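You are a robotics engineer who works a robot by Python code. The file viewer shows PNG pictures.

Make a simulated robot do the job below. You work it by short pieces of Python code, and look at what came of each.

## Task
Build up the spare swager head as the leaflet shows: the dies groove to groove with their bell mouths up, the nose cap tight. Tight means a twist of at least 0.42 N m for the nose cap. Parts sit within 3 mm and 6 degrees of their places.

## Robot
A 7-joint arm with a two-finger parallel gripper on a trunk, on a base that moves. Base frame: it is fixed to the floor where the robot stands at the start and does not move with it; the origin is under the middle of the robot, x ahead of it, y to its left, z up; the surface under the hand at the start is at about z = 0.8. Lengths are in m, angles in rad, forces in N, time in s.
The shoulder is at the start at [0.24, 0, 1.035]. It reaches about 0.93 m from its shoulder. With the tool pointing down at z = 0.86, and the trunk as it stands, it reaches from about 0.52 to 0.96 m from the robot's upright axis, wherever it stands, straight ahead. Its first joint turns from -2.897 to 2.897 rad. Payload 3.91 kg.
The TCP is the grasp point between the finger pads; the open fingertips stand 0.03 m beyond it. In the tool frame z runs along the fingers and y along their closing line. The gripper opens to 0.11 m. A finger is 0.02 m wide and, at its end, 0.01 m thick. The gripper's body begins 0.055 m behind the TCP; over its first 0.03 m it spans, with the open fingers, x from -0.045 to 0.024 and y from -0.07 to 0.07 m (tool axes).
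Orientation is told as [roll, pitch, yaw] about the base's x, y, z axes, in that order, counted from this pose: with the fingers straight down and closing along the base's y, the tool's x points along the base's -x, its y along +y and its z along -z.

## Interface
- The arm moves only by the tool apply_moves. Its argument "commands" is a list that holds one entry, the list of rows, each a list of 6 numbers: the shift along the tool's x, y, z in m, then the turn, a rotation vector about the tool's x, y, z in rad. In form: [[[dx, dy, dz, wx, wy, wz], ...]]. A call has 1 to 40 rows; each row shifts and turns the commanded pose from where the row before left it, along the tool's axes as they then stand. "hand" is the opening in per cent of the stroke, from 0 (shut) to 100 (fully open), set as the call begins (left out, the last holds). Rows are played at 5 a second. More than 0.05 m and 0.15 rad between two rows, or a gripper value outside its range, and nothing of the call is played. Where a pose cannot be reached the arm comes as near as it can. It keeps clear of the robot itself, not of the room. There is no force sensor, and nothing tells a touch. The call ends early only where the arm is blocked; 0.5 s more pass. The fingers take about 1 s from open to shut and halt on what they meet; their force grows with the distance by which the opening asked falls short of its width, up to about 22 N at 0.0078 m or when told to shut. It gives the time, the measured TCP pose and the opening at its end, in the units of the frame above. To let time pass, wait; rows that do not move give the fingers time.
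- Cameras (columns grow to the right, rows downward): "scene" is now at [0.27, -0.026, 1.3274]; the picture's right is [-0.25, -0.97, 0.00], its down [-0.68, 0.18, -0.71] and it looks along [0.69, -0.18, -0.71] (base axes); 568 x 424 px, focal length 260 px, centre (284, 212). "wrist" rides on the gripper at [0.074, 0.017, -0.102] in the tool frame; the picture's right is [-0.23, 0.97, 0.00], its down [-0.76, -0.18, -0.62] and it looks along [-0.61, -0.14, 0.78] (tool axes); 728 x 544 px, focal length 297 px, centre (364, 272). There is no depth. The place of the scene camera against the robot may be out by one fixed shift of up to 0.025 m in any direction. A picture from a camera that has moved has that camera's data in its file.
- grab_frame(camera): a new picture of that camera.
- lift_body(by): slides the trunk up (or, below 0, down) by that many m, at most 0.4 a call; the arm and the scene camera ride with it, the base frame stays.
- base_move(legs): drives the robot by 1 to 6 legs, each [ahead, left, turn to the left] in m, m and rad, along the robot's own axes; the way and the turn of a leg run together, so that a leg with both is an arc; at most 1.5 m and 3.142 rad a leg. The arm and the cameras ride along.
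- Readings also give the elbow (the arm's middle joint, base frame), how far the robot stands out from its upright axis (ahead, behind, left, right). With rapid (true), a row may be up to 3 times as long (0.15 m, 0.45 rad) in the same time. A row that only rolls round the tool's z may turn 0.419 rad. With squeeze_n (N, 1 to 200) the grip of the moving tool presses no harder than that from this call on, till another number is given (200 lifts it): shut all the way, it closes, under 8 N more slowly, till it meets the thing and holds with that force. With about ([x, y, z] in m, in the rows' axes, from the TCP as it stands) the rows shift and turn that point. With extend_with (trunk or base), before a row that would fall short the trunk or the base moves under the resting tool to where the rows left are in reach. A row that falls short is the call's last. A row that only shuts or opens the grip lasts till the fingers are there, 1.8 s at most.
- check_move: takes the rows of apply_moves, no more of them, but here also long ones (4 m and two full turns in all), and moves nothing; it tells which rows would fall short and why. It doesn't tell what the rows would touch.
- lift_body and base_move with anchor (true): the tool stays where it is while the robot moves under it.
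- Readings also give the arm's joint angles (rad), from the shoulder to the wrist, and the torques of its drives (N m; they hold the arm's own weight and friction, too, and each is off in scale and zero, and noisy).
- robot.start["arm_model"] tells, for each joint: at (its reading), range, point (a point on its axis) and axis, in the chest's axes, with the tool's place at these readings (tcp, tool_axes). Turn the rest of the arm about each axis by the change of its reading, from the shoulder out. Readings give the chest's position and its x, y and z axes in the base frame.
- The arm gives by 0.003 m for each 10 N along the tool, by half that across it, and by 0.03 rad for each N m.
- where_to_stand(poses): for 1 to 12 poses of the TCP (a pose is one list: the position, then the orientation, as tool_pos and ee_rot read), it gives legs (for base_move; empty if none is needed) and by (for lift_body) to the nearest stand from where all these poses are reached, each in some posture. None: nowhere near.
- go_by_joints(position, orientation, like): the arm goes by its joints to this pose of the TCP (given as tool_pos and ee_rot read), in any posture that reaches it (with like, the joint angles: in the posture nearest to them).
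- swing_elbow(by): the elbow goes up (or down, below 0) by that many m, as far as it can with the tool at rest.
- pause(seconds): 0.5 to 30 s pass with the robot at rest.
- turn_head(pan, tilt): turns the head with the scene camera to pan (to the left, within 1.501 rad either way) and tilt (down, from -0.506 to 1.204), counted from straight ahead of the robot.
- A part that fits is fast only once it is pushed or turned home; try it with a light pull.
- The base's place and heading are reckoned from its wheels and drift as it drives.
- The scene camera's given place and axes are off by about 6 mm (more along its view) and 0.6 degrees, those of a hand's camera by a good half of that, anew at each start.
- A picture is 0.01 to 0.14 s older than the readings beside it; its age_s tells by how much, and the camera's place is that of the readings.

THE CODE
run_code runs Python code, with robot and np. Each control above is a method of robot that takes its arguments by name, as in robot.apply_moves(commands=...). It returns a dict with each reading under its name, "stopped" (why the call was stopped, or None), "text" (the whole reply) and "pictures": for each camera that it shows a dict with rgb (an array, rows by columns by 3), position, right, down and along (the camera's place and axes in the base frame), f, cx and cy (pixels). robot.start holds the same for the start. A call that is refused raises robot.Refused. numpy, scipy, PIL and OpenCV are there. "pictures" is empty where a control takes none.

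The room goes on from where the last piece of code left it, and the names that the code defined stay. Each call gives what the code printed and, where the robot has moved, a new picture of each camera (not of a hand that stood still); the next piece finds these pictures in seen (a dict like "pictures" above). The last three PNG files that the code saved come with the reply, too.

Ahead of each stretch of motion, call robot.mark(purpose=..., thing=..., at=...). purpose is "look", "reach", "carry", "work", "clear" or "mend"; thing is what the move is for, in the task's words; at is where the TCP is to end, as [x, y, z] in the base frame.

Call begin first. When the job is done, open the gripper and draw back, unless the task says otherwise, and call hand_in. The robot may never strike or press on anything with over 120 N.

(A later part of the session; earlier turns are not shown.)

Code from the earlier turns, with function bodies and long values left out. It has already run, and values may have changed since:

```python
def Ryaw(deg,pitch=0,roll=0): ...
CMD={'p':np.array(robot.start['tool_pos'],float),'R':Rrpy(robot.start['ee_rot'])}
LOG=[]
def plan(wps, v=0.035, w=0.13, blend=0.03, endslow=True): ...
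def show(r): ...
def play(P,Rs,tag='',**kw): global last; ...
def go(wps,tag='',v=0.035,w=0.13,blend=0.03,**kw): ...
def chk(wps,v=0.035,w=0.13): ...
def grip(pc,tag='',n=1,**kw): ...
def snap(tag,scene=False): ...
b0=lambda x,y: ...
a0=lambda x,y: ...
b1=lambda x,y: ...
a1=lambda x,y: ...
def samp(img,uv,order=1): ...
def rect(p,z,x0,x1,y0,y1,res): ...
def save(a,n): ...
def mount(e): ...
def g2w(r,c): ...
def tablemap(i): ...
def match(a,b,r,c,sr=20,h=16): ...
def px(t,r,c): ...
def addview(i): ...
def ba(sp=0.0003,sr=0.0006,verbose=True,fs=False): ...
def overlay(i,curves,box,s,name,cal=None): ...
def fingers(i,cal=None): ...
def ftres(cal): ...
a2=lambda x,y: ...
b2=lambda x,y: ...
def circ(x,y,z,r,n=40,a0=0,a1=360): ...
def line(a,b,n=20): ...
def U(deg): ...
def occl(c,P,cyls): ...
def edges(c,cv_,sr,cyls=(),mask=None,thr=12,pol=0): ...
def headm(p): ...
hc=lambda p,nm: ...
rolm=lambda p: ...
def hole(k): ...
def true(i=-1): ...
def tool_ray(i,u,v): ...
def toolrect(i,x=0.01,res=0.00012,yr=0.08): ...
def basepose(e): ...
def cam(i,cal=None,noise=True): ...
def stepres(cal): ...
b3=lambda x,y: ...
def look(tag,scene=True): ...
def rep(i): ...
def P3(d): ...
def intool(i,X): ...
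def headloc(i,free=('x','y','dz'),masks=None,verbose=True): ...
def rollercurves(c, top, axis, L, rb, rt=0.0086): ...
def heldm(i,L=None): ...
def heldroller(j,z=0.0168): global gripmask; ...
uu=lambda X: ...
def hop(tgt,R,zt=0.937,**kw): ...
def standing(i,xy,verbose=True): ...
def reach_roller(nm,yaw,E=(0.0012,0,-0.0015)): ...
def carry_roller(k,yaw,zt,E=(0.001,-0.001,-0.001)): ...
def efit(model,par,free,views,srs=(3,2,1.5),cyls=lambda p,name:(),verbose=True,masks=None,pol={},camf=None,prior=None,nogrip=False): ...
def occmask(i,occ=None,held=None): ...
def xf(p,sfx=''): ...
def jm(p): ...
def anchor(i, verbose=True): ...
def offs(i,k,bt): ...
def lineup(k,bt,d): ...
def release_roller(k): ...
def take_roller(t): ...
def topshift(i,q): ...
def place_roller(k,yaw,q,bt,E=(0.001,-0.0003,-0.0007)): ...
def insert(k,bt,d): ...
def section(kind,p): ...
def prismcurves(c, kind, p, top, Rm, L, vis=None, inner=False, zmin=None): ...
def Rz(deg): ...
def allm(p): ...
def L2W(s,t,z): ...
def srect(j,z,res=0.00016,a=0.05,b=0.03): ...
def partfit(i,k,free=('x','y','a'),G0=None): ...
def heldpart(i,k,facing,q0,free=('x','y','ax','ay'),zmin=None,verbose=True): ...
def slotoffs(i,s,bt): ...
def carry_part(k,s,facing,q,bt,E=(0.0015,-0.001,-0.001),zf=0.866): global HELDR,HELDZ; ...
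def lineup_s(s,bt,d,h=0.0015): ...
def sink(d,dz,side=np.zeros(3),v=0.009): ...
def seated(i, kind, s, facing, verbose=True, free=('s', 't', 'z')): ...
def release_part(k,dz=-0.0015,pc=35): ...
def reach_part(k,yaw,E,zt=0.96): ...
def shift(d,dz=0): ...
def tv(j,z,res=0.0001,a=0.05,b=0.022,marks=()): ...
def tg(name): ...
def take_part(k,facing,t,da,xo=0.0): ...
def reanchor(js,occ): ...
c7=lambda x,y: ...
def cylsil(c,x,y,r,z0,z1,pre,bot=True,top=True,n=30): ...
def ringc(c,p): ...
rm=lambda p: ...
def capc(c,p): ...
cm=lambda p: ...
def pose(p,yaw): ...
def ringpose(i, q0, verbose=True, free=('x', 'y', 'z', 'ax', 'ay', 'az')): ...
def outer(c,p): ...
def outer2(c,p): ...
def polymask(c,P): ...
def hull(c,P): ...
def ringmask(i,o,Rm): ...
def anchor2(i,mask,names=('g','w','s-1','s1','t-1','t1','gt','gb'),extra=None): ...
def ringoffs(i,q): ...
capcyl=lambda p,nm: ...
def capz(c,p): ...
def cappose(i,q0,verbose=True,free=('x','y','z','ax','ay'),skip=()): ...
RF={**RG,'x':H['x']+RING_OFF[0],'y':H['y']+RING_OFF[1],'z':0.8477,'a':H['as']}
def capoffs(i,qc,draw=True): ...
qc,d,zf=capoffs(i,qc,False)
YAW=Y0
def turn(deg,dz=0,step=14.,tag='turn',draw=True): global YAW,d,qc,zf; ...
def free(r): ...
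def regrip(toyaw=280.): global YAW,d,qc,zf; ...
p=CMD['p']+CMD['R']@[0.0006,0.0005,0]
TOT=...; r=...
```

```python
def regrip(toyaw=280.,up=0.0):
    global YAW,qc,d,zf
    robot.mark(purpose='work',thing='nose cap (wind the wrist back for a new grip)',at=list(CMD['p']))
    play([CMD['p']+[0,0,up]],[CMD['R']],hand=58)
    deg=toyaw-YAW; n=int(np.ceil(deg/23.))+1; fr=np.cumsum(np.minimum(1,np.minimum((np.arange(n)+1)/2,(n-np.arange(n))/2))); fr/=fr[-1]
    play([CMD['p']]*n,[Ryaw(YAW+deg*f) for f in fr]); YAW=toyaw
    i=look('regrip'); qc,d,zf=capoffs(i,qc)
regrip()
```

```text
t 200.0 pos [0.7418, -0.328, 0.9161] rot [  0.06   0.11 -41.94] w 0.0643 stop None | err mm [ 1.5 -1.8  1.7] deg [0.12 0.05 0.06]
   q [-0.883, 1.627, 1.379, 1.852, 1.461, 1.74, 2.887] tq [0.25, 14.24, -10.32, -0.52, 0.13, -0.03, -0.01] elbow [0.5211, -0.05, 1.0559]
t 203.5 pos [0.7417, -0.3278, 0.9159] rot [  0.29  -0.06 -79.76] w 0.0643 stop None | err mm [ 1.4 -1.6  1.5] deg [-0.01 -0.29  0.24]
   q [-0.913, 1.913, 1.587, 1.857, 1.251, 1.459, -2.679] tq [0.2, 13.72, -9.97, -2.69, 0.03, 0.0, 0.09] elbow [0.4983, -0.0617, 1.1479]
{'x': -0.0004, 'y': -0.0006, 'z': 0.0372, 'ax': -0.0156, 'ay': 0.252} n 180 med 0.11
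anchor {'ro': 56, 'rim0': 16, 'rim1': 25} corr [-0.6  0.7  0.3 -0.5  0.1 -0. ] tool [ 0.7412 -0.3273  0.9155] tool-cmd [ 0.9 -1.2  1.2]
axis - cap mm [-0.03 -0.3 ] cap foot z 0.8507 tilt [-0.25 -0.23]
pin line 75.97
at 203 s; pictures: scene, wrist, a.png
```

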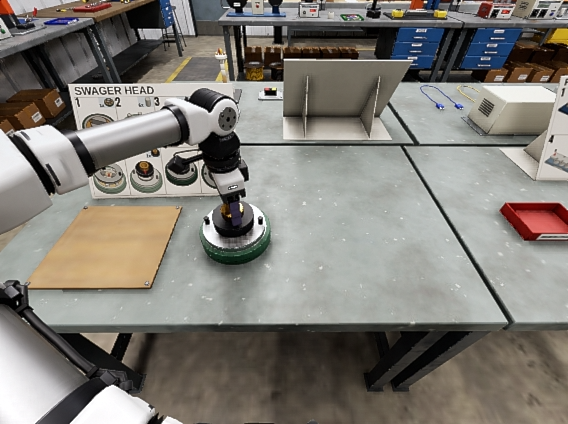

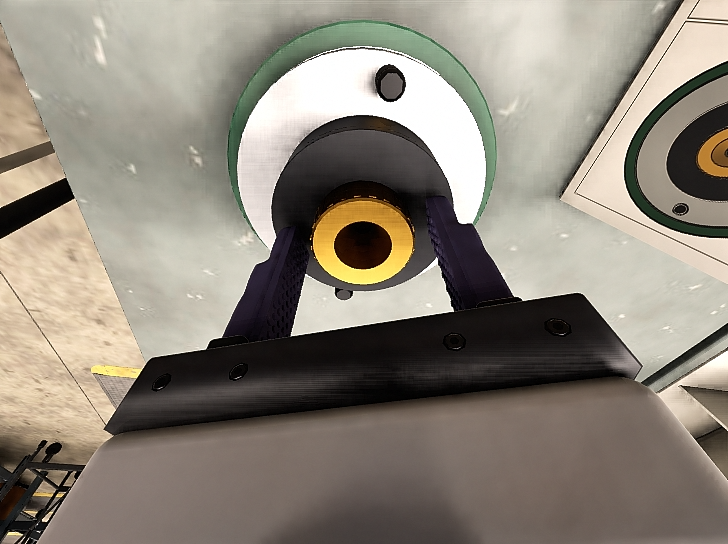

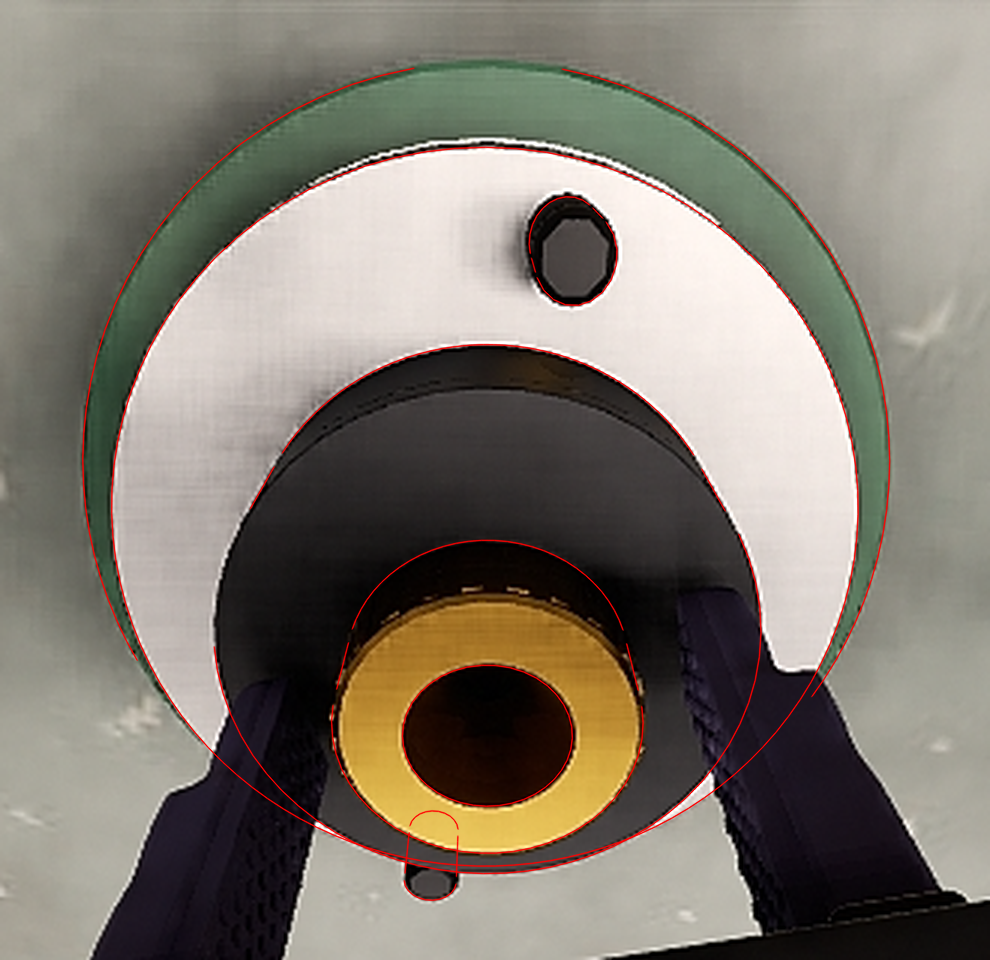

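```python
robot.mark(purpose='work',thing='nose cap (screw tight)',at=[0.7409,-0.3281,0.912])
p=CMD['p']+CMD['R']@[-0.0008,-0.0007,0.0018]
play([p],[CMD['R']],hand=40,squeeze_n=7)
r=grip(0,squeeze_n=200)
print(r['grip_width'],r['joint torques'])
for k in range(8):
    dg=min(40.2,YAW+42)
    if dg<5: break
    r=turn(dg,dz=-0.002*dg/360,step=8.3,draw=True); TOT+=dg
    print('TOT',TOT,'tq',r['joint torques'],r['grip_width'])
    if not free(r): break
```

```text
t 204.6 pos [0.7393, -0.328, 0.9154] rot [  0.23  -0.23 -79.93] w 0.0521 stop None | err mm [-0.4 -0.9  2.8] deg [-0.19 -0.27  0.07]
   q [-0.916, 1.909, 1.587, 1.862, 1.251, 1.456, -2.676] tq [-0.01, 14.08, -9.64, -2.44, 0.15, 0.08, 0.02] elbow [0.4965, -0.0642, 1.1514]
t 205.4 pos [0.7398, -0.3279, 0.9154] rot [  0.23  -0.34 -80.04] w 0.0492 stop None | err mm [ 0.1 -0.8  2.8] deg [-0.3  -0.29 -0.04]
   q [-0.915, 1.909, 1.587, 1.861, 1.251, 1.456, -2.674] tq [0.08, 13.94, -9.99, -2.45, 0.07, -0.03, 0.04] elbow [0.4965, -0.0642, 1.1514]
0.0492 [0.08, 13.94, -9.99, -2.45, 0.07, -0.03, 0.04]
t 207.0 pos [0.7405, -0.3277, 0.9139] rot [   0.23   -0.23 -119.86] w 0.0492 stop None | err mm [ 0.8 -0.6  1.6] deg [-0.31 -0.08  0.34]
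   q [-0.913, 1.843, 1.534, 1.855, 1.299, 1.524, -1.993] tq [1.1, 13.42, -10.78, -1.28, -0.27, -0.22, 0.17] elbow [0.5015, -0.0564, 1.1237]
yaw cmd 239.8 turned 40.19999999999999
{'x': -0.0003, 'y': 0.0, 'z': 0.0354, 'ax': -0.042, 'ay': 0.4097} n 175 med 0.25
anchor {'ro': 58, 'rim0': 28, 'rim1': 28} corr [-0.2  0.1 -0.6 -0.3 -0.1 -0. ] tool [ 0.7409 -0.3276  0.9136] tool-cmd [ 1.2 -0.5  1.3]
axis - cap mm [-0.1  -0.02] cap foot z 0.8505 tilt [-0.36  0.  ]
pin line 75.24
TOT 685.2000000000002 tq [1.1, 13.42, -10.78, -1.28, -0.27, -0.22, 0.17] 0.0492
t 208.5 pos [0.7408, -0.3281, 0.9137] rot [   0.29    0.11 -160.2 ] w 0.0492 stop None | err mm [ 1.1 -1.   1.6] deg [-0.23 -0.2   0.2 ]
   q [-0.909, 1.794, 1.497, 1.857, 1.339, 1.571, -1.306] tq [0.93, 13.4, -10.57, -0.19, -0.53, 0.13, 0.17] elbow [0.5025, -0.0515, 1.1109]
yaw cmd 199.60000000000002 turned 80.39999999999998
{'x': -0.0004, 'y': 0.0002, 'z': 0.0354, 'ax': 0.3912, 'ay': 0.1351} n 161 med 0.16
anchor {'ro': 55, 'rim0': 25, 'rim1': 25} corr [ 0.2 -0.2 -0.5  0.1 -0.2 -0. ] tool [ 0.7411 -0.3278  0.9135] tool-cmd [ 1.3 -0.7  1.3]
axis - cap mm [-0.06  0.  ] cap foot z 0.8504 tilt [-0.15 -0.3 ]
pin line 75.24
TOT 725.4000000000002 tq [0.93, 13.4, -10.57, -0.19, -0.53, 0.13, 0.17] 0.0492
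t 210.2 pos [0.741, -0.3287, 0.914] rot [  0.29   0.4  159.68] w 0.0492 stop None | err mm [ 1.3 -1.6  2.1] deg [-0.41 -0.28  0.28]
   q [-0.906, 1.749, 1.466, 1.857, 1.37, 1.613, -0.611] tq [-0.15, 13.84, -10.16, -0.51, -0.25, 0.49, 0.16] elbow [0.5102, -0.0513, 1.0947]
yaw cmd 159.40000000000003 turned 120.59999999999997
{'x': -0.0004, 'y': 0.0001, 'z': 0.0355, 'ax': 0.1221, 'ay': -0.2072} n 153 med 0.25
anchor {'ro': 53, 'rim0': 28, 'rim1': 22} corr [-0.1  1.  -0.1  0.1  0.1 -0. ] tool [ 0.7411 -0.3279  0.9133] tool-cmd [ 1.3 -0.8  1.4]
axis - cap mm [-0.    0.03] cap foot z 0.8501 tilt [-0.08  0.18]
pin line 75.27
TOT 765.6000000000003 tq [-0.15, 13.84, -10.16, -0.51, -0.25, 0.49, 0.16] 0.0492
t 211.6 pos [0.7407, -0.329, 0.9138] rot [  0.     0.4  119.63] w 0.0492 stop None | err mm [ 1.  -1.9  2.1] deg [-0.35 -0.2   0.43]
   q [-0.901, 1.689, 1.436, 1.861, 1.415, 1.658, 0.075] tq [0.03, 14.39, -11.08, -0.21, -0.36, 0.45, 0.19] elbow [0.5139, -0.0522, 1.0797]
yaw cmd 119.20000000000003 turned 160.79999999999995
{'x': -0.0004, 'y': 0.0002, 'z': 0.0355, 'ax': 0.1041, 'ay': -0.2702} n 160 med 0.25
anchor {'ro': 57, 'rim0': 24, 'rim1': 23} corr [ 0.3  0.8 -0.3  0.1  0.   0. ] tool [ 0.741  -0.3282  0.913 ] tool-cmd [ 1.2 -1.1  1.3]
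axis - cap mm [0.04 0.12] cap foot z 0.8498 tilt [-0.04  0.1 ]
pin line 75.51
TOT 805.8000000000003 tq [0.03, 14.39, -11.08, -0.21, -0.36, 0.45, 0.19] 0.0492
t 213.7 pos [0.7407, -0.3302, 0.9131] rot [ 0.23  0.4  79.3 ] w 0.0492 stop None | err mm [ 1.  -3.1  1.6] deg [-0.35  0.3   0.3 ]
   q [-0.894, 1.663, 1.417, 1.859, 1.433, 1.689, 0.773] tq [-0.04, 16.94, -14.43, -1.33, 0.07, -0.17, 0.02] elbow [0.5138, -0.0516, 1.072]
yaw cmd 79.00000000000003 turned 200.99999999999997
{'x': -0.0003, 'y': 0.0002, 'z': 0.0354, 'ax': -0.0017, 'ay': -0.1522} n 145 med 0.11
anchor {'ro': 61, 'rim0': 22, 'rim1': 24} corr [ 0.6  1.6 -0.1  0.5 -0.2  0. ] tool [ 0.7412 -0.3285  0.9127] tool-cmd [ 1.5 -1.4  1.2]
axis - cap mm [0.05 0.3 ] cap foot z 0.8495 tilt [0.19 0.13]
pin line 75.41
TOT 846.0000000000003 tq [-0.04, 16.94, -14.43, -1.33, 0.07, -0.17, 0.02] 0.0492
t 215.4 pos [0.7403, -0.33, 0.9129] rot [-0.06  0.17 38.5 ] w 0.0492 stop None | err mm [ 0.6 -2.9  1.7] deg [-0.15  0.1  -0.3 ]
   q [-0.89, 1.639, 1.4, 1.859, 1.452, 1.714, 1.482] tq [-0.59, 16.28, -13.84, -2.47, 1.11, -0.22, 0.14] elbow [0.5143, -0.0511, 1.0642]
yaw cmd 38.800000000000026 turned 241.2
{'x': -0.0002, 'y': 0.0001, 'z': 0.0354, 'ax': -0.1012, 'ay': -0.1713} n 151 med 0.12
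anchor {'ro': 56, 'rim0': 28, 'rim1': 24} corr [ 0.6  1.5 -0.2  0.5 -0.4  0. ] tool [ 0.7406 -0.3284  0.9125] tool-cmd [ 0.9 -1.3  1.2]
axis - cap mm [0.25 0.08] cap foot z 0.8493 tilt [-0.   -0.08]
pin line 74.85
TOT 886.2000000000004 tq [-0.59, 16.28, -13.84, -2.47, 1.11, -0.22, 0.14] 0.0492
t 216.9 pos [0.7401, -0.3287, 0.9127] rot [ 0.    0.17 -1.32] w 0.0492 stop None | err mm [ 0.4 -1.6  1.7] deg [0.   0.17 0.08]
   q [-0.892, 1.653, 1.412, 1.861, 1.443, 1.7, 2.176] tq [0.28, 16.06, -13.61, -1.6, 0.62, -0.65, 0.19] elbow [0.5155, -0.0522, 1.0672]
yaw cmd -1.3999999999999773 turned 281.4
{'x': -0.0002, 'y': 0.0002, 'z': 0.0354, 'ax': -0.1724, 'ay': -0.0817} n 147 med 0.11
anchor {'ro': 51, 'rim0': 21, 'rim1': 15} corr [ 0.4  0.5 -0.3 -0.3 -0.3  0. ] tool [ 0.7404 -0.3282  0.9123] tool-cmd [ 0.7 -1.1  1.3]
axis - cap mm [ 0.38 -0.09] cap foot z 0.8492 tilt [ 0.06 -0.15]
pin line 75.22
TOT 926.4000000000004 tq [0.28, 16.06, -13.61, -1.6, 0.62, -0.65, 0.19] 0.0492
t 218.4 pos [0.7403, -0.3284, 0.9125] rot [  0.     0.06 -41.54] w 0.0492 stop None | err mm [ 0.6 -1.3  1.7] deg [0.04 0.04 0.06]
   q [-0.888, 1.63, 1.395, 1.862, 1.461, 1.723, 2.876] tq [1.04, 16.38, -14.88, -0.75, 0.17, -0.51, 0.19] elbow [0.5137, -0.0515, 1.0612]
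yaw cmd -41.59999999999998 turned 321.59999999999997
{'x': -0.0002, 'y': 0.0001, 'z': 0.0356, 'ax': -0.0379, 'ay': -0.0453} n 148 med 0.11
anchor {'ro': 57, 'rim0': 24, 'rim1': 19} corr [ 0.5  0.3 -0.  -0.6  0.   0. ] tool [ 0.7404 -0.3278  0.9121] tool-cmd [ 0.7 -0.8  1.3]
axis - cap mm [ 0.26 -0.21] cap foot z 0.8488 tilt [0.02 0.03]
pin line 75.43
TOT 966.6000000000005 tq [1.04, 16.38, -14.88, -0.75, 0.17, -0.51, 0.19] 0.0492
at 218 s; pictures: scene, wrist, a.png
```

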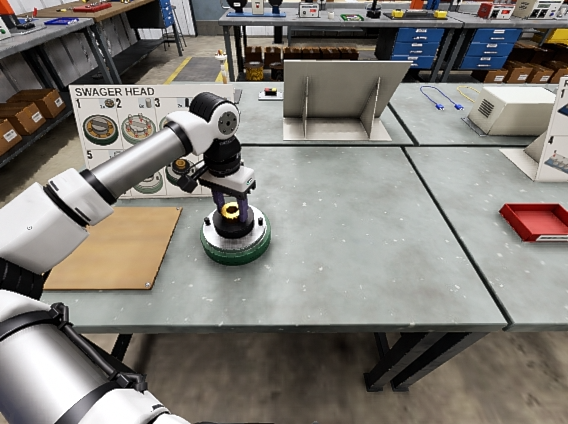

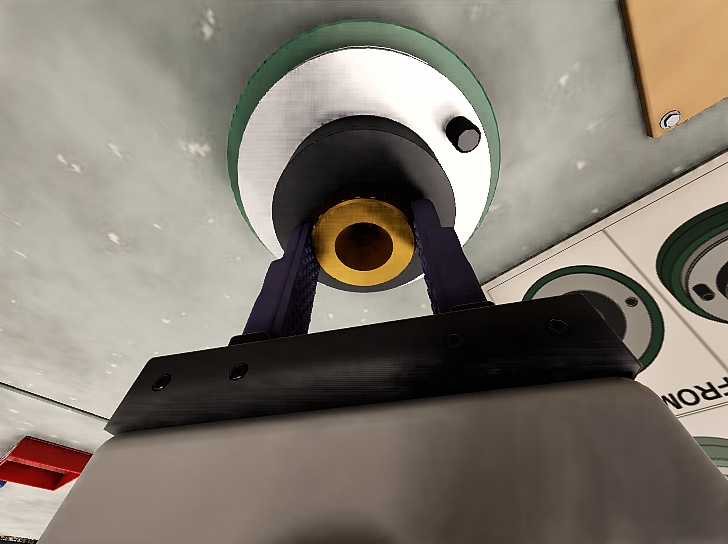

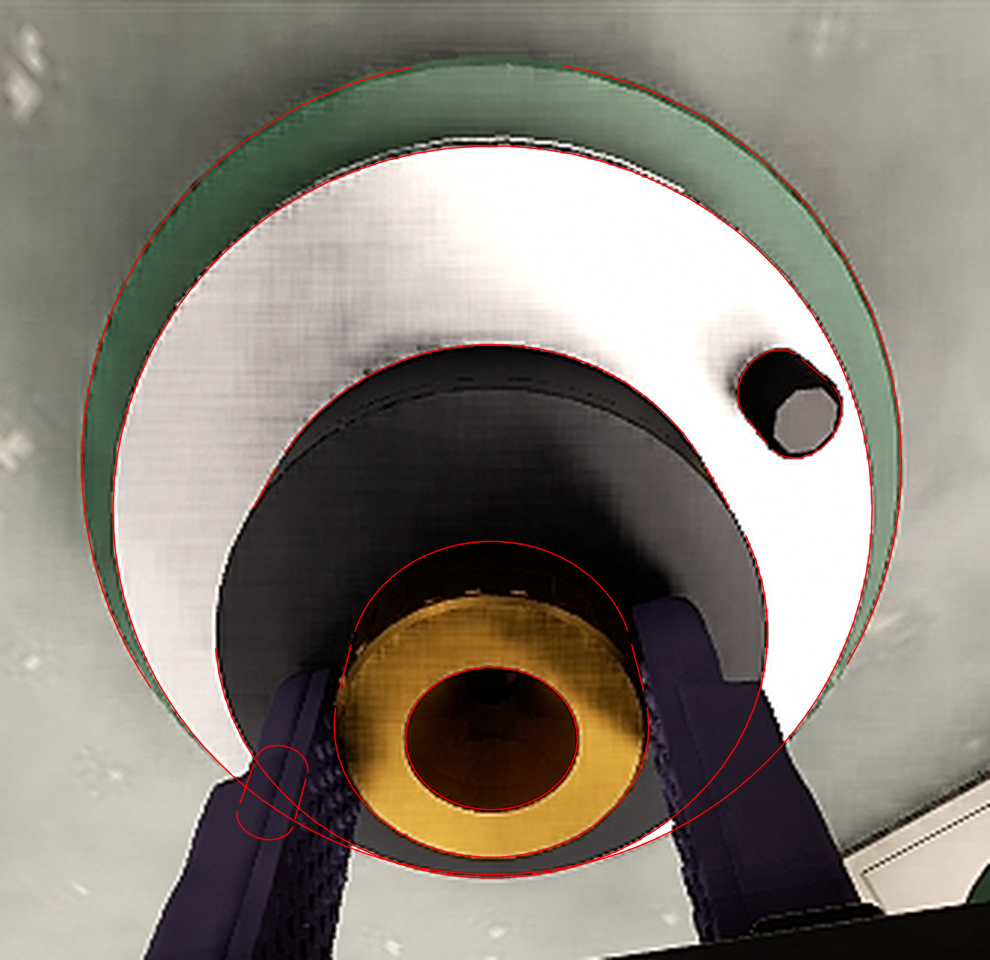

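```python
regrip()
```

```text
t 219.7 pos [0.74, -0.329, 0.9141] rot [  0.     0.17 -41.54] w 0.0635 stop None | err mm [ 0.3 -1.9  3.3] deg [0.11 0.13 0.06]
   q [-0.887, 1.634, 1.393, 1.859, 1.459, 1.724, 2.88] tq [-0.02, 14.29, -10.43, -0.81, 0.09, -0.06, 0.03] elbow [0.5158, -0.0536, 1.0594]
t 223.3 pos [0.74, -0.3287, 0.9137] rot [  0.17  -0.29 -79.87] w 0.0635 stop None | err mm [ 0.3 -1.6  2.9] deg [-0.25 -0.22  0.13]
   q [-0.913, 1.915, 1.597, 1.862, 1.248, 1.443, -2.674] tq [-0.31, 14.2, -10.28, -2.24, 0.1, 0.06, 0.1] elbow [0.4988, -0.0612, 1.1519]
{'x': -0.0001, 'y': -0.0005, 'z': 0.0369, 'ax': 0.0642, 'ay': 0.3528} n 178 med 0.2
anchor {'ro': 57, 'rim0': 18, 'rim1': 25} corr [ 1.   0.8 -0.1 -0.6  0.2 -0. ] tool [ 0.7412 -0.3275  0.9136] tool-cmd [ 1.4 -0.4  2.8]
axis - cap mm [ 0.02 -0.33] cap foot z 0.8489 tilt [-0.07 -0.06]
pin line 75.99
at 223 s; pictures: scene, wrist, a.png
```

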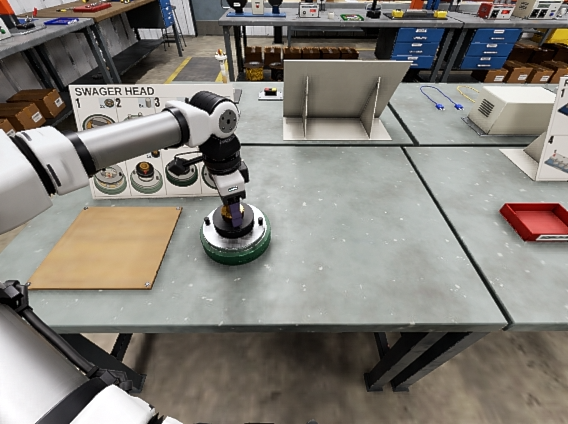

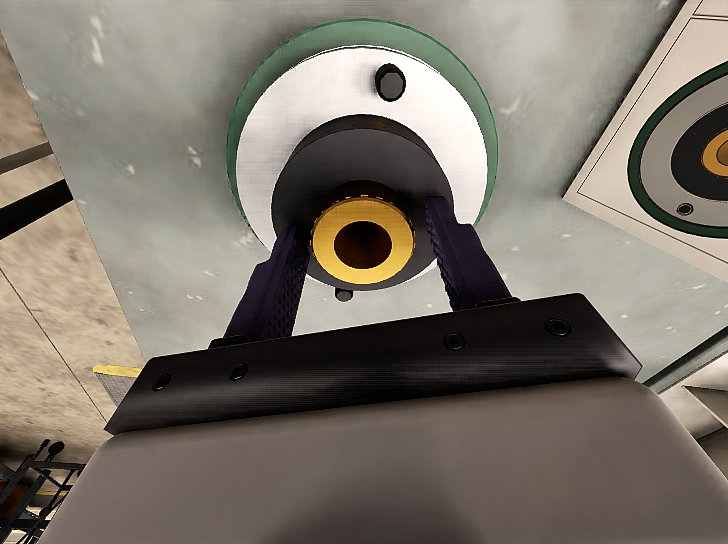

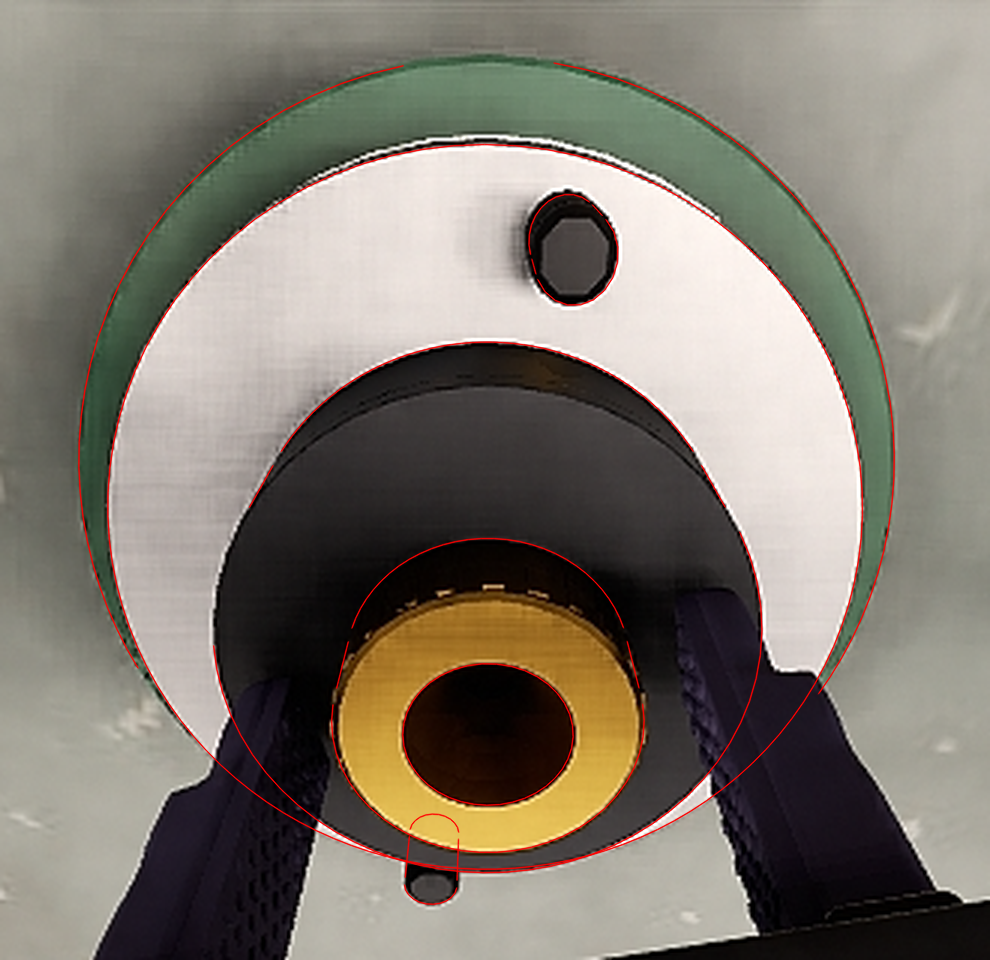

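```python
robot.mark(purpose='work',thing='nose cap (screw tight)',at=[0.7409,-0.3281,0.912])
p=CMD['p']+CMD['R']@[-0.0002,-0.0005,0.0006]
play([p],[CMD['R']],hand=40,squeeze_n=7)
r=grip(0,squeeze_n=200)
print(r['grip_width'],r['joint torques'])
for k in range(12):
    dg=min(24.8,YAW+42)
    if dg<5: break
    r=turn(dg,dz=-0.002*dg/360,step=8.3,draw=True); TOT+=dg
    print('TOT',TOT,'tq',r['joint torques'],r['grip_width'])
    if not free(r): break
```

```text
t 225.1 pos [0.7401, -0.3293, 0.913] rot [  0.29  -0.29 -79.87] w 0.0502 stop None | err mm [ 0.8 -1.9  2.8] deg [-0.23 -0.33  0.13]
   q [-0.911, 1.915, 1.6, 1.862, 1.25, 1.442, -2.676] tq [0.08, 13.87, -9.98, -2.56, 0.04, -0.03, 0.03] elbow [0.4967, -0.0611, 1.1505]
t 225.7 pos [0.7401, -0.3293, 0.913] rot [  0.29  -0.29 -79.87] w 0.0498 stop None | err mm [ 0.8 -1.9  2.8] deg [-0.23 -0.33  0.13]
   q [-0.911, 1.915, 1.6, 1.862, 1.25, 1.442, -2.676] tq [0.1, 13.89, -9.95, -2.52, 0.09, -0.04, 0.02] elbow [0.4967, -0.0611, 1.1505]
0.0498 [0.1, 13.89, -9.95, -2.52, 0.09, -0.04, 0.02]
t 226.9 pos [0.7398, -0.3292, 0.9129] rot [   0.34   -0.17 -104.79] w 0.0498 stop None | err mm [ 0.5 -1.8  2.9] deg [-0.25 -0.29  0.01]
   q [-0.913, 1.876, 1.571, 1.862, 1.278, 1.477, -2.251] tq [-0.19, 13.75, -10.46, -2.69, 0.21, 0.02, 0.19] elbow [0.4973, -0.0582, 1.1382]
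yaw cmd 255.2 turned 24.80000000000001
{'x': 0.0011, 'y': -0.0, 'z': 0.036, 'ax': -0.1426, 'ay': 0.4417} n 169 med 0.24
anchor {'ro': 60, 'rim0': 22, 'rim1': 30} corr [-0.1  0.6  0.2 -0.1 -0.2 -0. ] tool [ 0.7403 -0.329   0.9127] tool-cmd [ 1.  -1.7  2.6]
axis - cap mm [-0.05  0.01] cap foot z 0.8489 tilt [-0.5  -0.12]
pin line 74.88
TOT 991.4000000000004 tq [-0.19, 13.75, -10.46, -2.69, 0.21, 0.02, 0.19] 0.0498
t 228.0 pos [0.7396, -0.3291, 0.9127] rot [   0.29   -0.17 -129.43] w 0.0498 stop None | err mm [ 0.3 -1.7  2.8] deg [-0.31 -0.11  0.17]
   q [-0.911, 1.841, 1.546, 1.862, 1.302, 1.511, -1.833] tq [-0.21, 13.84, -10.65, -2.45, 0.36, 0.06, 0.18] elbow [0.501, -0.0562, 1.1268]
yaw cmd 230.39999999999998 turned 49.60000000000002
{'x': 0.0011, 'y': 0.0, 'z': 0.0361, 'ax': -0.061, 'ay': 0.4713} n 176 med 0.13
anchor {'ro': 56, 'rim0': 25, 'rim1': 24} corr [-0.4  1.1  0.1 -0.6  0.2 -0. ] tool [ 0.7401 -0.3286  0.9124] tool-cmd [ 0.8 -1.2  2.5]
axis - cap mm [-0.16 -0.06] cap foot z 0.8486 tilt [-0.43  0.04]
pin line 74.96
TOT 1016.2000000000004 tq [-0.21, 13.84, -10.65, -2.45, 0.36, 0.06, 0.18] 0.0498
t 229.5 pos [0.7394, -0.3287, 0.9129] rot [   0.34   -0.11 -154.13] w 0.0498 stop None | err mm [ 0.1 -1.3  3.1] deg [-0.36 -0.05  0.27]
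   q [-0.909, 1.799, 1.515, 1.861, 1.332, 1.553, -1.407] tq [-0.51, 16.05, -13.3, -2.23, 0.16, -0.13, 0.02] elbow [0.5047, -0.0528, 1.114]
yaw cmd 205.59999999999997 turned 74.40000000000003
{'x': 0.001, 'y': 0.0002, 'z': 0.0361, 'ax': 0.4098, 'ay': 0.5559} n 159 med 0.12
anchor {'ro': 53, 'rim0': 27, 'rim1': 27} corr [ 0.3  0.2 -0.5 -0.1  0.1 -0. ] tool [ 0.7397 -0.3283  0.9123] tool-cmd [ 0.5 -0.9  2.5]
axis - cap mm [-0.02 -0.01] cap foot z 0.8485 tilt [-0.31 -0.33]
pin line 75.82
TOT 1041.0000000000005 tq [-0.51, 16.05, -13.3, -2.23, 0.16, -0.13, 0.02] 0.0498
t 230.7 pos [0.7394, -0.3285, 0.9128] rot [   0.17   -0.11 -179.11] w 0.0498 stop None | err mm [ 0.1 -1.1  3.2] deg [-0.17  0.11  0.09]
   q [-0.908, 1.772, 1.496, 1.861, 1.354, 1.581, -0.979] tq [0.69, 14.5, -12.25, -1.98, 0.1, -0.2, 0.14] elbow [0.5094, -0.0522, 1.1043]
yaw cmd 180.79999999999995 turned 99.20000000000005
{'x': 0.001, 'y': 0.0002, 'z': 0.0361, 'ax': 0.3362, 'ay': 0.433} n 163 med 0.13
anchor {'ro': 53, 'rim0': 26, 'rim1': 19} corr [-0.1  1.  -0.6  0.1  0.4 -0. ] tool [ 0.74   -0.328   0.9121] tool-cmd [ 0.7 -0.6  2.5]
axis - cap mm [-0.17  0.14] cap foot z 0.8483 tilt [-0.24 -0.08]
pin line 75.25
TOT 1065.8000000000004 tq [0.69, 14.5, -12.25, -1.98, 0.1, -0.2, 0.14] 0.0498
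t 231.8 pos [0.7405, -0.3276, 0.9131] rot [  0.06   0.34 156.53] w 0.0497 stop None | err mm [ 1.2 -0.2  3.6] deg [-0.19 -0.29  0.53]
   q [-0.906, 1.747, 1.477, 1.864, 1.377, 1.602, -0.564] tq [1.08, 15.49, -13.23, -0.7, -0.22, -0.41, 0.43] elbow [0.5071, -0.0514, 1.0979]
yaw cmd 155.99999999999994 turned 124.00000000000006
{'x': 0.0001, 'y': 0.0001, 'z': 0.0363, 'ax': 0.0593, 'ay': 0.2015} n 160 med 0.22
anchor {'ro': 60, 'rim0': 28, 'rim1': 20} corr [-0.2  0.3 -0.4  0.   0.   0. ] tool [ 0.7403 -0.3277  0.9123] tool-cmd [ 1.  -0.4  2.9]
axis - cap mm [ 0.09 -0.01] cap foot z 0.8483 tilt [-0.37  0.39]
pin line 75.13
TOT 1090.6000000000004 tq [1.08, 15.49, -13.23, -0.7, -0.22, -0.41, 0.43] 0.0497
at 232 s; pictures: scene, wrist, a.png
```

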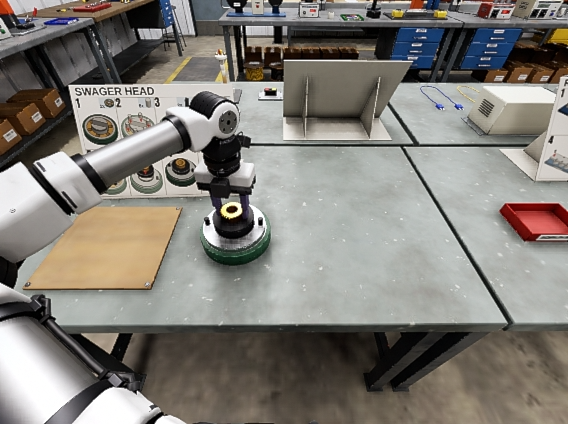

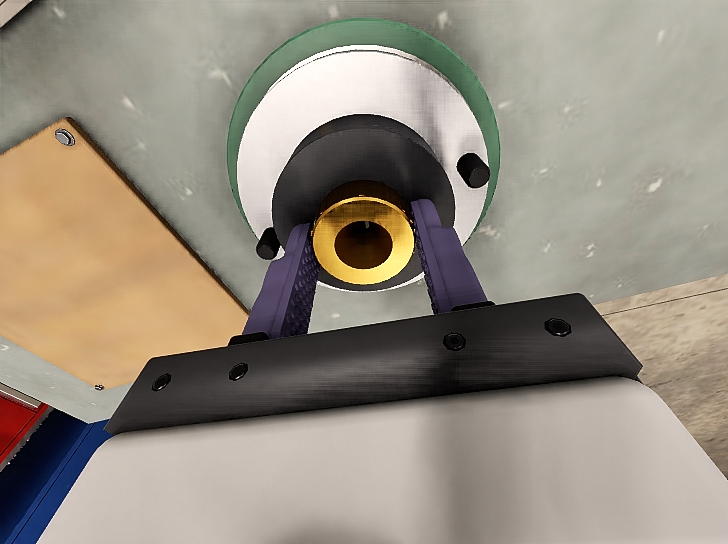

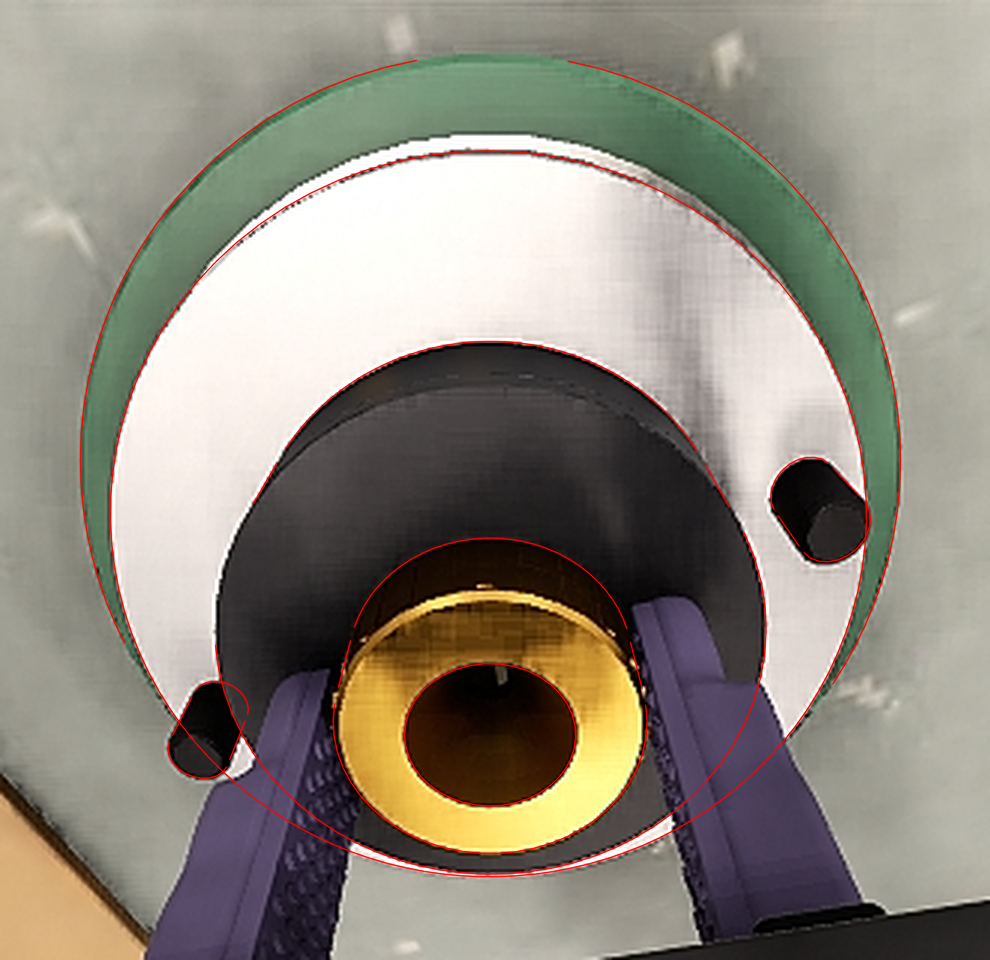

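```python
i0=len(LOG)-1
r=turn(8,dz=0,step=8.3,draw=True); TOT+=8
print('TOT',TOT,'tq',r['joint torques'],r['grip_width'])
i1=len(LOG)-1
print(i0,i1)
```

```text
t 232.7 pos [0.7394, -0.3278, 0.9139] rot [  0.06   0.17 148.51] w 0.0488 stop None | err mm [ 0.1 -0.4  4.4] deg [-0.14 -0.12  0.51]
   q [-0.904, 1.742, 1.471, 1.862, 1.381, 1.614, -0.422] tq [1.53, 14.93, -13.4, -1.22, -0.36, -0.42, 0.34] elbow [0.5102, -0.0511, 1.0934]
yaw cmd 147.99999999999994 turned 132.00000000000006
{'x': 0.0001, 'y': 0.0002, 'z': 0.0369, 'ax': -0.1745, 'ay': -0.0424} n 163 med 0.25
anchor {'ro': 61, 'rim0': 27, 'rim1': 22} corr [ 0.7  0.7 -1.3  0.3 -0.1 -0. ] tool [ 0.7409 -0.3278  0.9129] tool-cmd [ 1.6 -0.5  3.4]
axis - cap mm [-0.11  0.09] cap foot z 0.8483 tilt [-0.02  0.16]
pin line 75.47
TOT 1098.6000000000004 tq [1.53, 14.93, -13.4, -1.22, -0.36, -0.42, 0.34] 0.0488
114 115
at 233 s; pictures: scene, wrist, a.png
```

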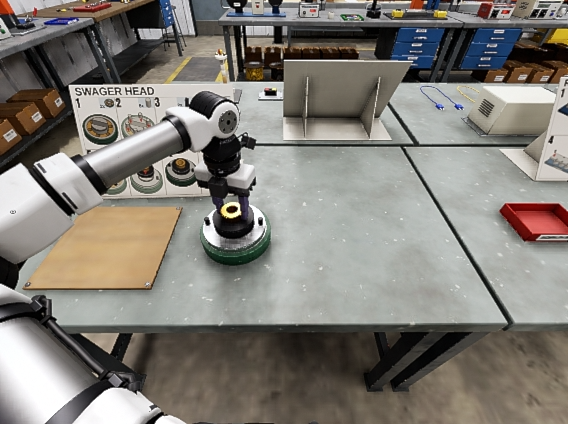

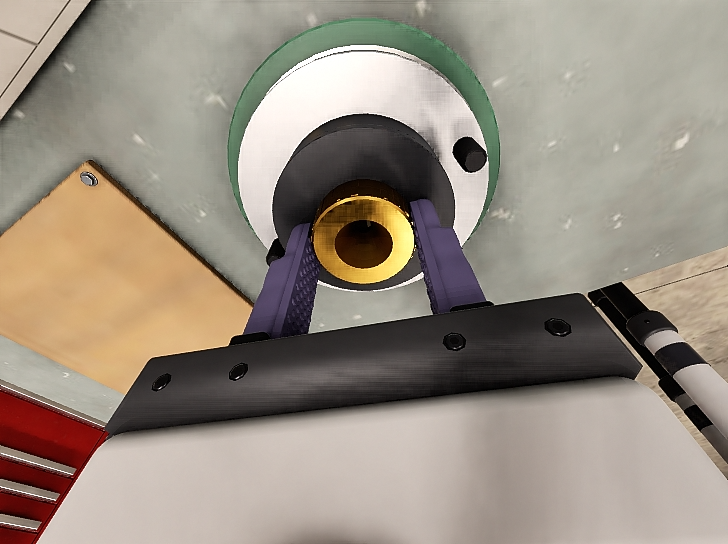

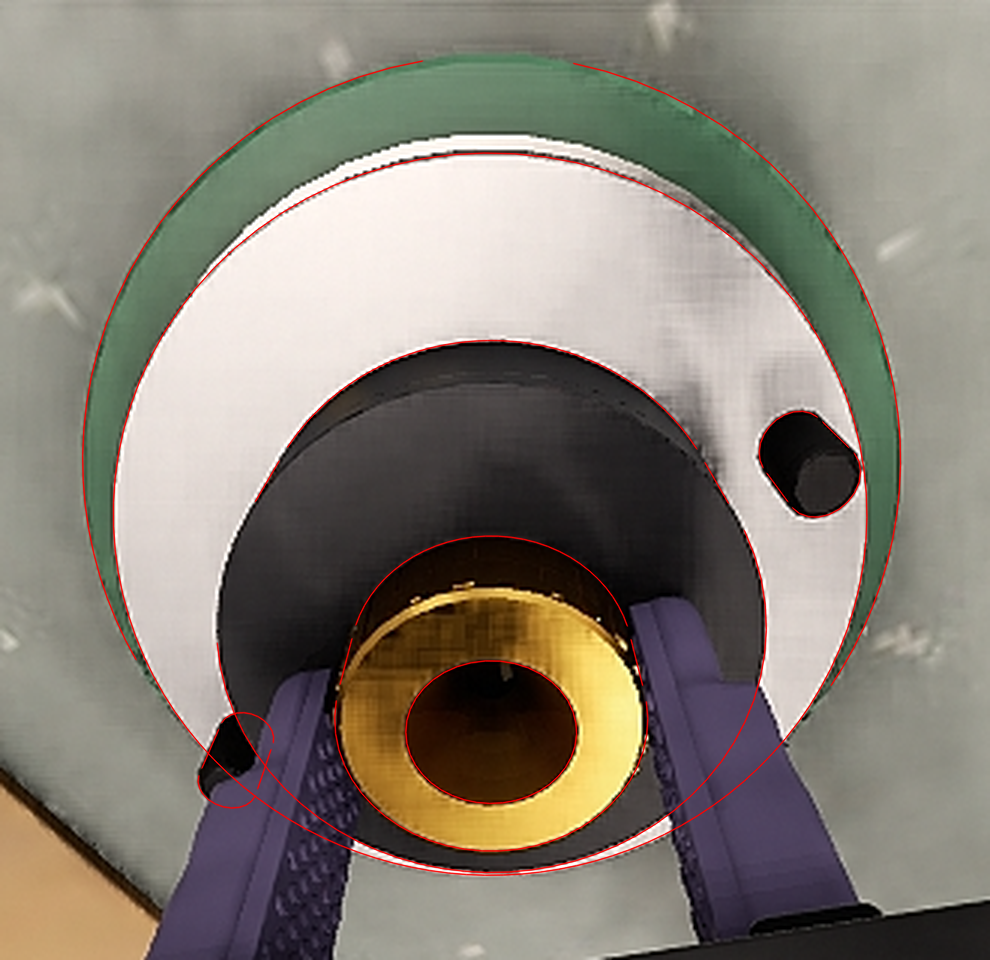

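```python
print(RF)
from PIL import Image
ims=[Image.fromarray(LOG[i]['rgb'][165:300,295:435]).resize((560,540),Image.LANCZOS) for i in (113,114,115)] if isinstance(LOG[113],dict) and 'rgb' in LOG[113] else None
if ims:
    W=Image.new('RGB',(1680,540))
    for k,im in enumerate(ims): W.paste(im,(560*k,0))
    W.save('b.png')
else: print(type(LOG[113]), LOG[113].keys() if isinstance(LOG[113],dict) else '')
```

```text
{'x': np.float64(0.7405987732092375), 'y': np.float64(-0.3273991278902856), 'z': 0.8477, 'ro': 0.07383496605131215, 'ri': 0.04197598562599826, 'rs': 0.07381751008436868, 'h': 0.014895663131944535, 'a': 75.37, 'rq': 0.06302472683156009, 'rp': 0.006, 'hp': 0.018727431660996843}
at 233 s; pictures: b.png
```

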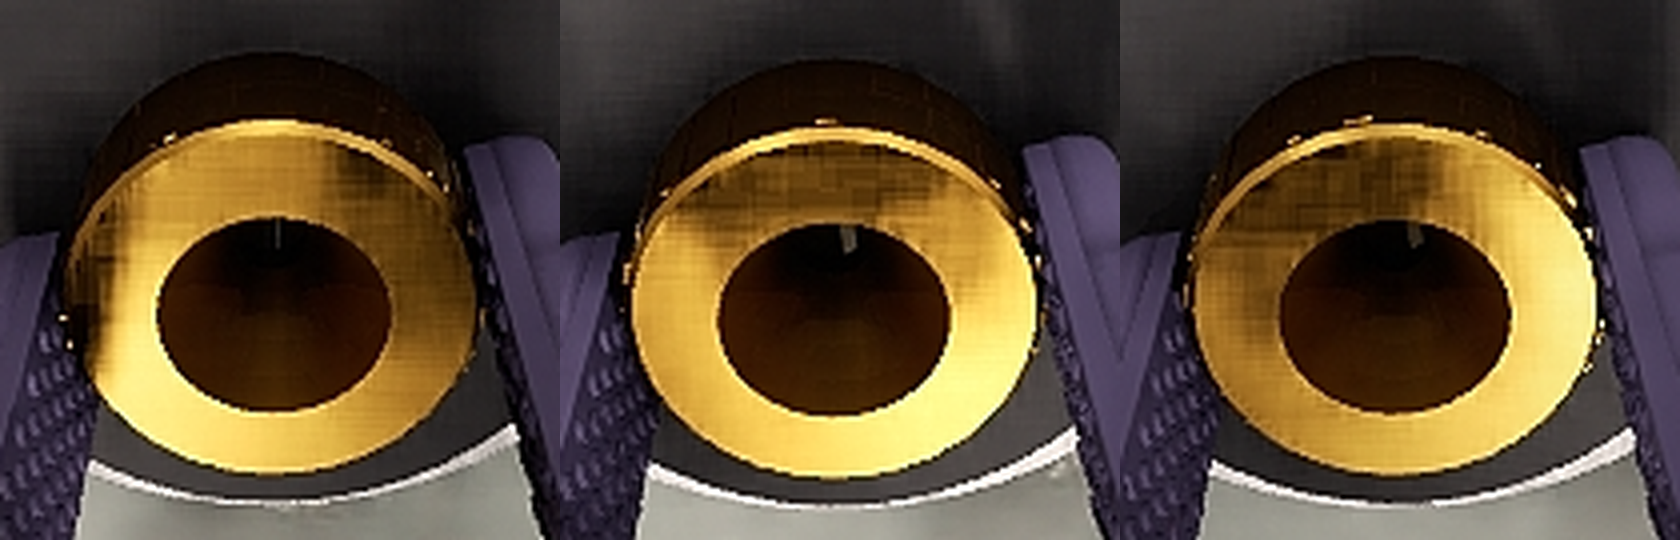

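```python
robot.mark(purpose='reach',thing='nose cap (wide body, for more leverage)',at=[0.7409,-0.3281,0.886])
p=CMD['p'].copy()
r=play([p]*5,[Ryaw(a) for a in (148,146,141,135,132)],hand=100); YAW=132.
print(r['grip_width'])
i=look('wide'); qc,d,zf=capoffs(i,qc)
```

```text
t 235.3 pos [0.7397, -0.3277, 0.9144] rot [ -0.06   0.29 131.84] w 0.1096 stop None | err mm [ 0.4 -0.3  4.9] deg [-0.17 -0.23 -0.16]
   q [-0.902, 1.726, 1.459, 1.861, 1.393, 1.628, -0.134] tq [0.11, 14.5, -10.4, -1.37, 0.02, -0.04, -0.01] elbow [0.5086, -0.0495, 1.0877]
0.1096
{'x': -0.0001, 'y': 0.0005, 'z': 0.0375, 'ax': -0.1123, 'ay': 0.0184} n 213 med 0.26
anchor {'ro': 69, 'rim0': 26, 'rim1': 16} corr [ 0.7  0.2 -0.8  0.3  0.1 -0. ] tool [ 0.7412 -0.3278  0.9134] tool-cmd [ 2.  -0.5  3.9]
axis - cap mm [-0.1   0.19] cap foot z 0.8482 tilt [-0.16  0.25]
pin line 75.55
at 235 s; pictures: scene, wrist, a.png
```

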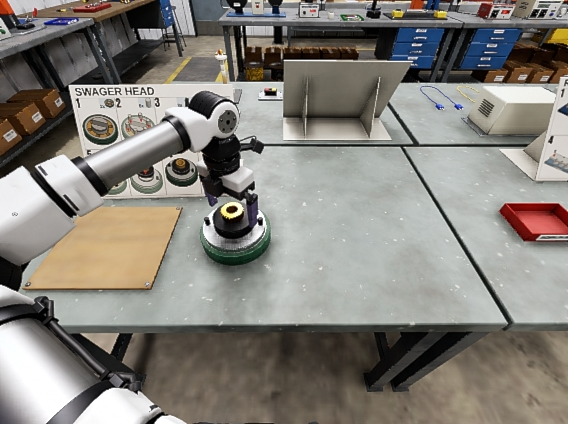

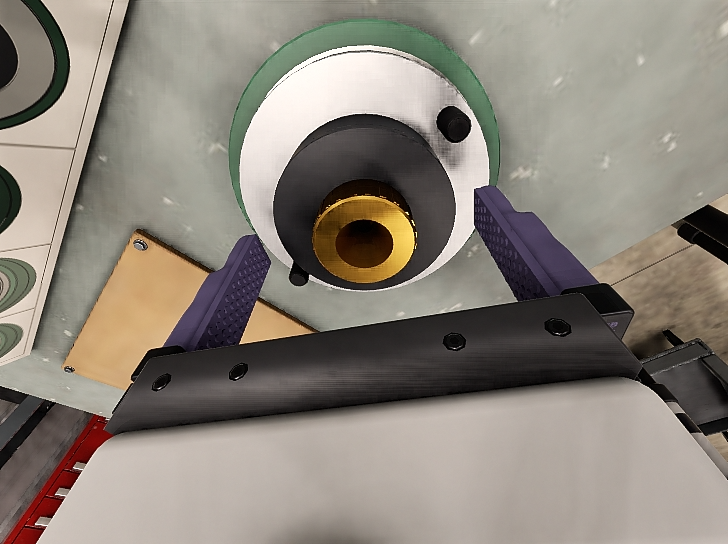

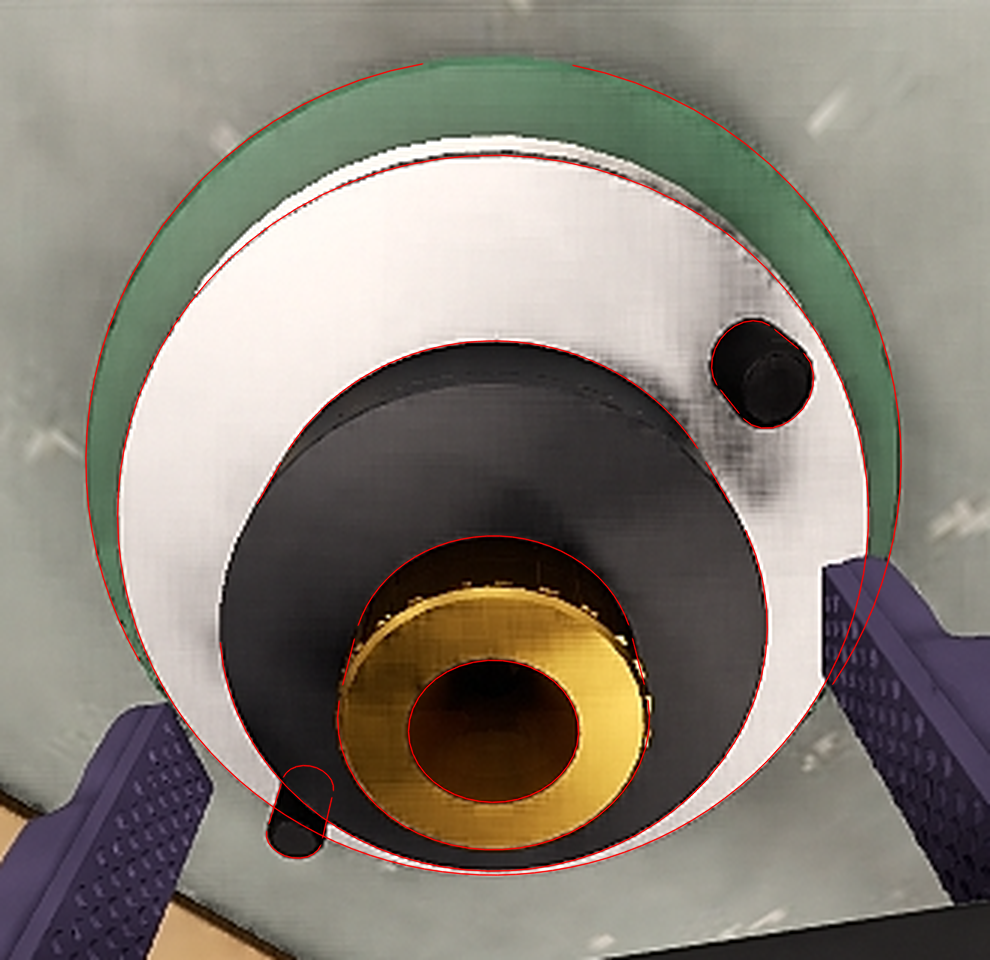

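```python
p=CMD['p'].copy(); sh=CMD['R']@[-0.0002,0.0003,0]
P=[p+sh*f+np.array([0,0,-0.027*f]) for f in (0.15,0.45,0.75,0.93,1.0)]
r=play(P,[CMD['R']]*5)
i=look('wide down')
q0={**qc,'z':qc['z']-0.027}
try: qc,d,zf=capoffs(i,q0)
except Exception as e: print(e)
if not r['stopped'] and abs(r['joint torques'][1]-14.3)<1.5:
    robot.mark(purpose='work',thing='nose cap (tighten by its wide body)',at=[0.7409,-0.3281,0.886])
    r=grip(0,squeeze_n=200); print(r['grip_width'],r['joint torques'])
    i=look('wide grip')
```

```text
t 236.6 pos [0.7393, -0.3279, 0.885] rot [  0.     0.29 131.95] w 0.1096 stop None | err mm [ 0.4 -0.5  2.5] deg [-0.21 -0.19 -0.05]
   q [-0.909, 1.684, 1.496, 1.883, 1.44, 1.6, -0.145] tq [-0.42, 14.16, -10.65, -0.66, 0.08, -0.11, 0.0] elbow [0.5086, -0.0471, 1.0739]
{'x': 0.0015, 'y': -0.0008, 'z': 0.0095, 'ax': 0.171, 'ay': 0.0741} n 164 med 0.15
anchor {'ro': 54, 'rim0': 24, 'rim1': 16} corr [ 0.4  0.7  0.1  0.4 -0.2 -0. ] tool [ 0.7392 -0.3275  0.8856] tool-cmd [ 0.3 -0.1  3.1]
axis - cap mm [-0.11  0.11] cap foot z 0.8484 tilt [-0.42  0.08]
pin line 75.72
t 238.1 pos [0.7392, -0.3281, 0.8867] rot [ -0.23   0.29 132.12] w 0.0957 stop None | err mm [ 0.3 -0.7  4.2] deg [-0.06 -0.36  0.12]
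   q [-0.909, 1.686, 1.496, 1.881, 1.442, 1.6, -0.145] tq [0.89, 13.86, -10.63, 0.12, -0.4, -0.39, 0.0] elbow [0.5086, -0.0471, 1.0739]
0.0957 [0.89, 13.86, -10.63, 0.12, -0.4, -0.39, 0.0]
at 238 s; pictures: scene, wrist, a.png
```

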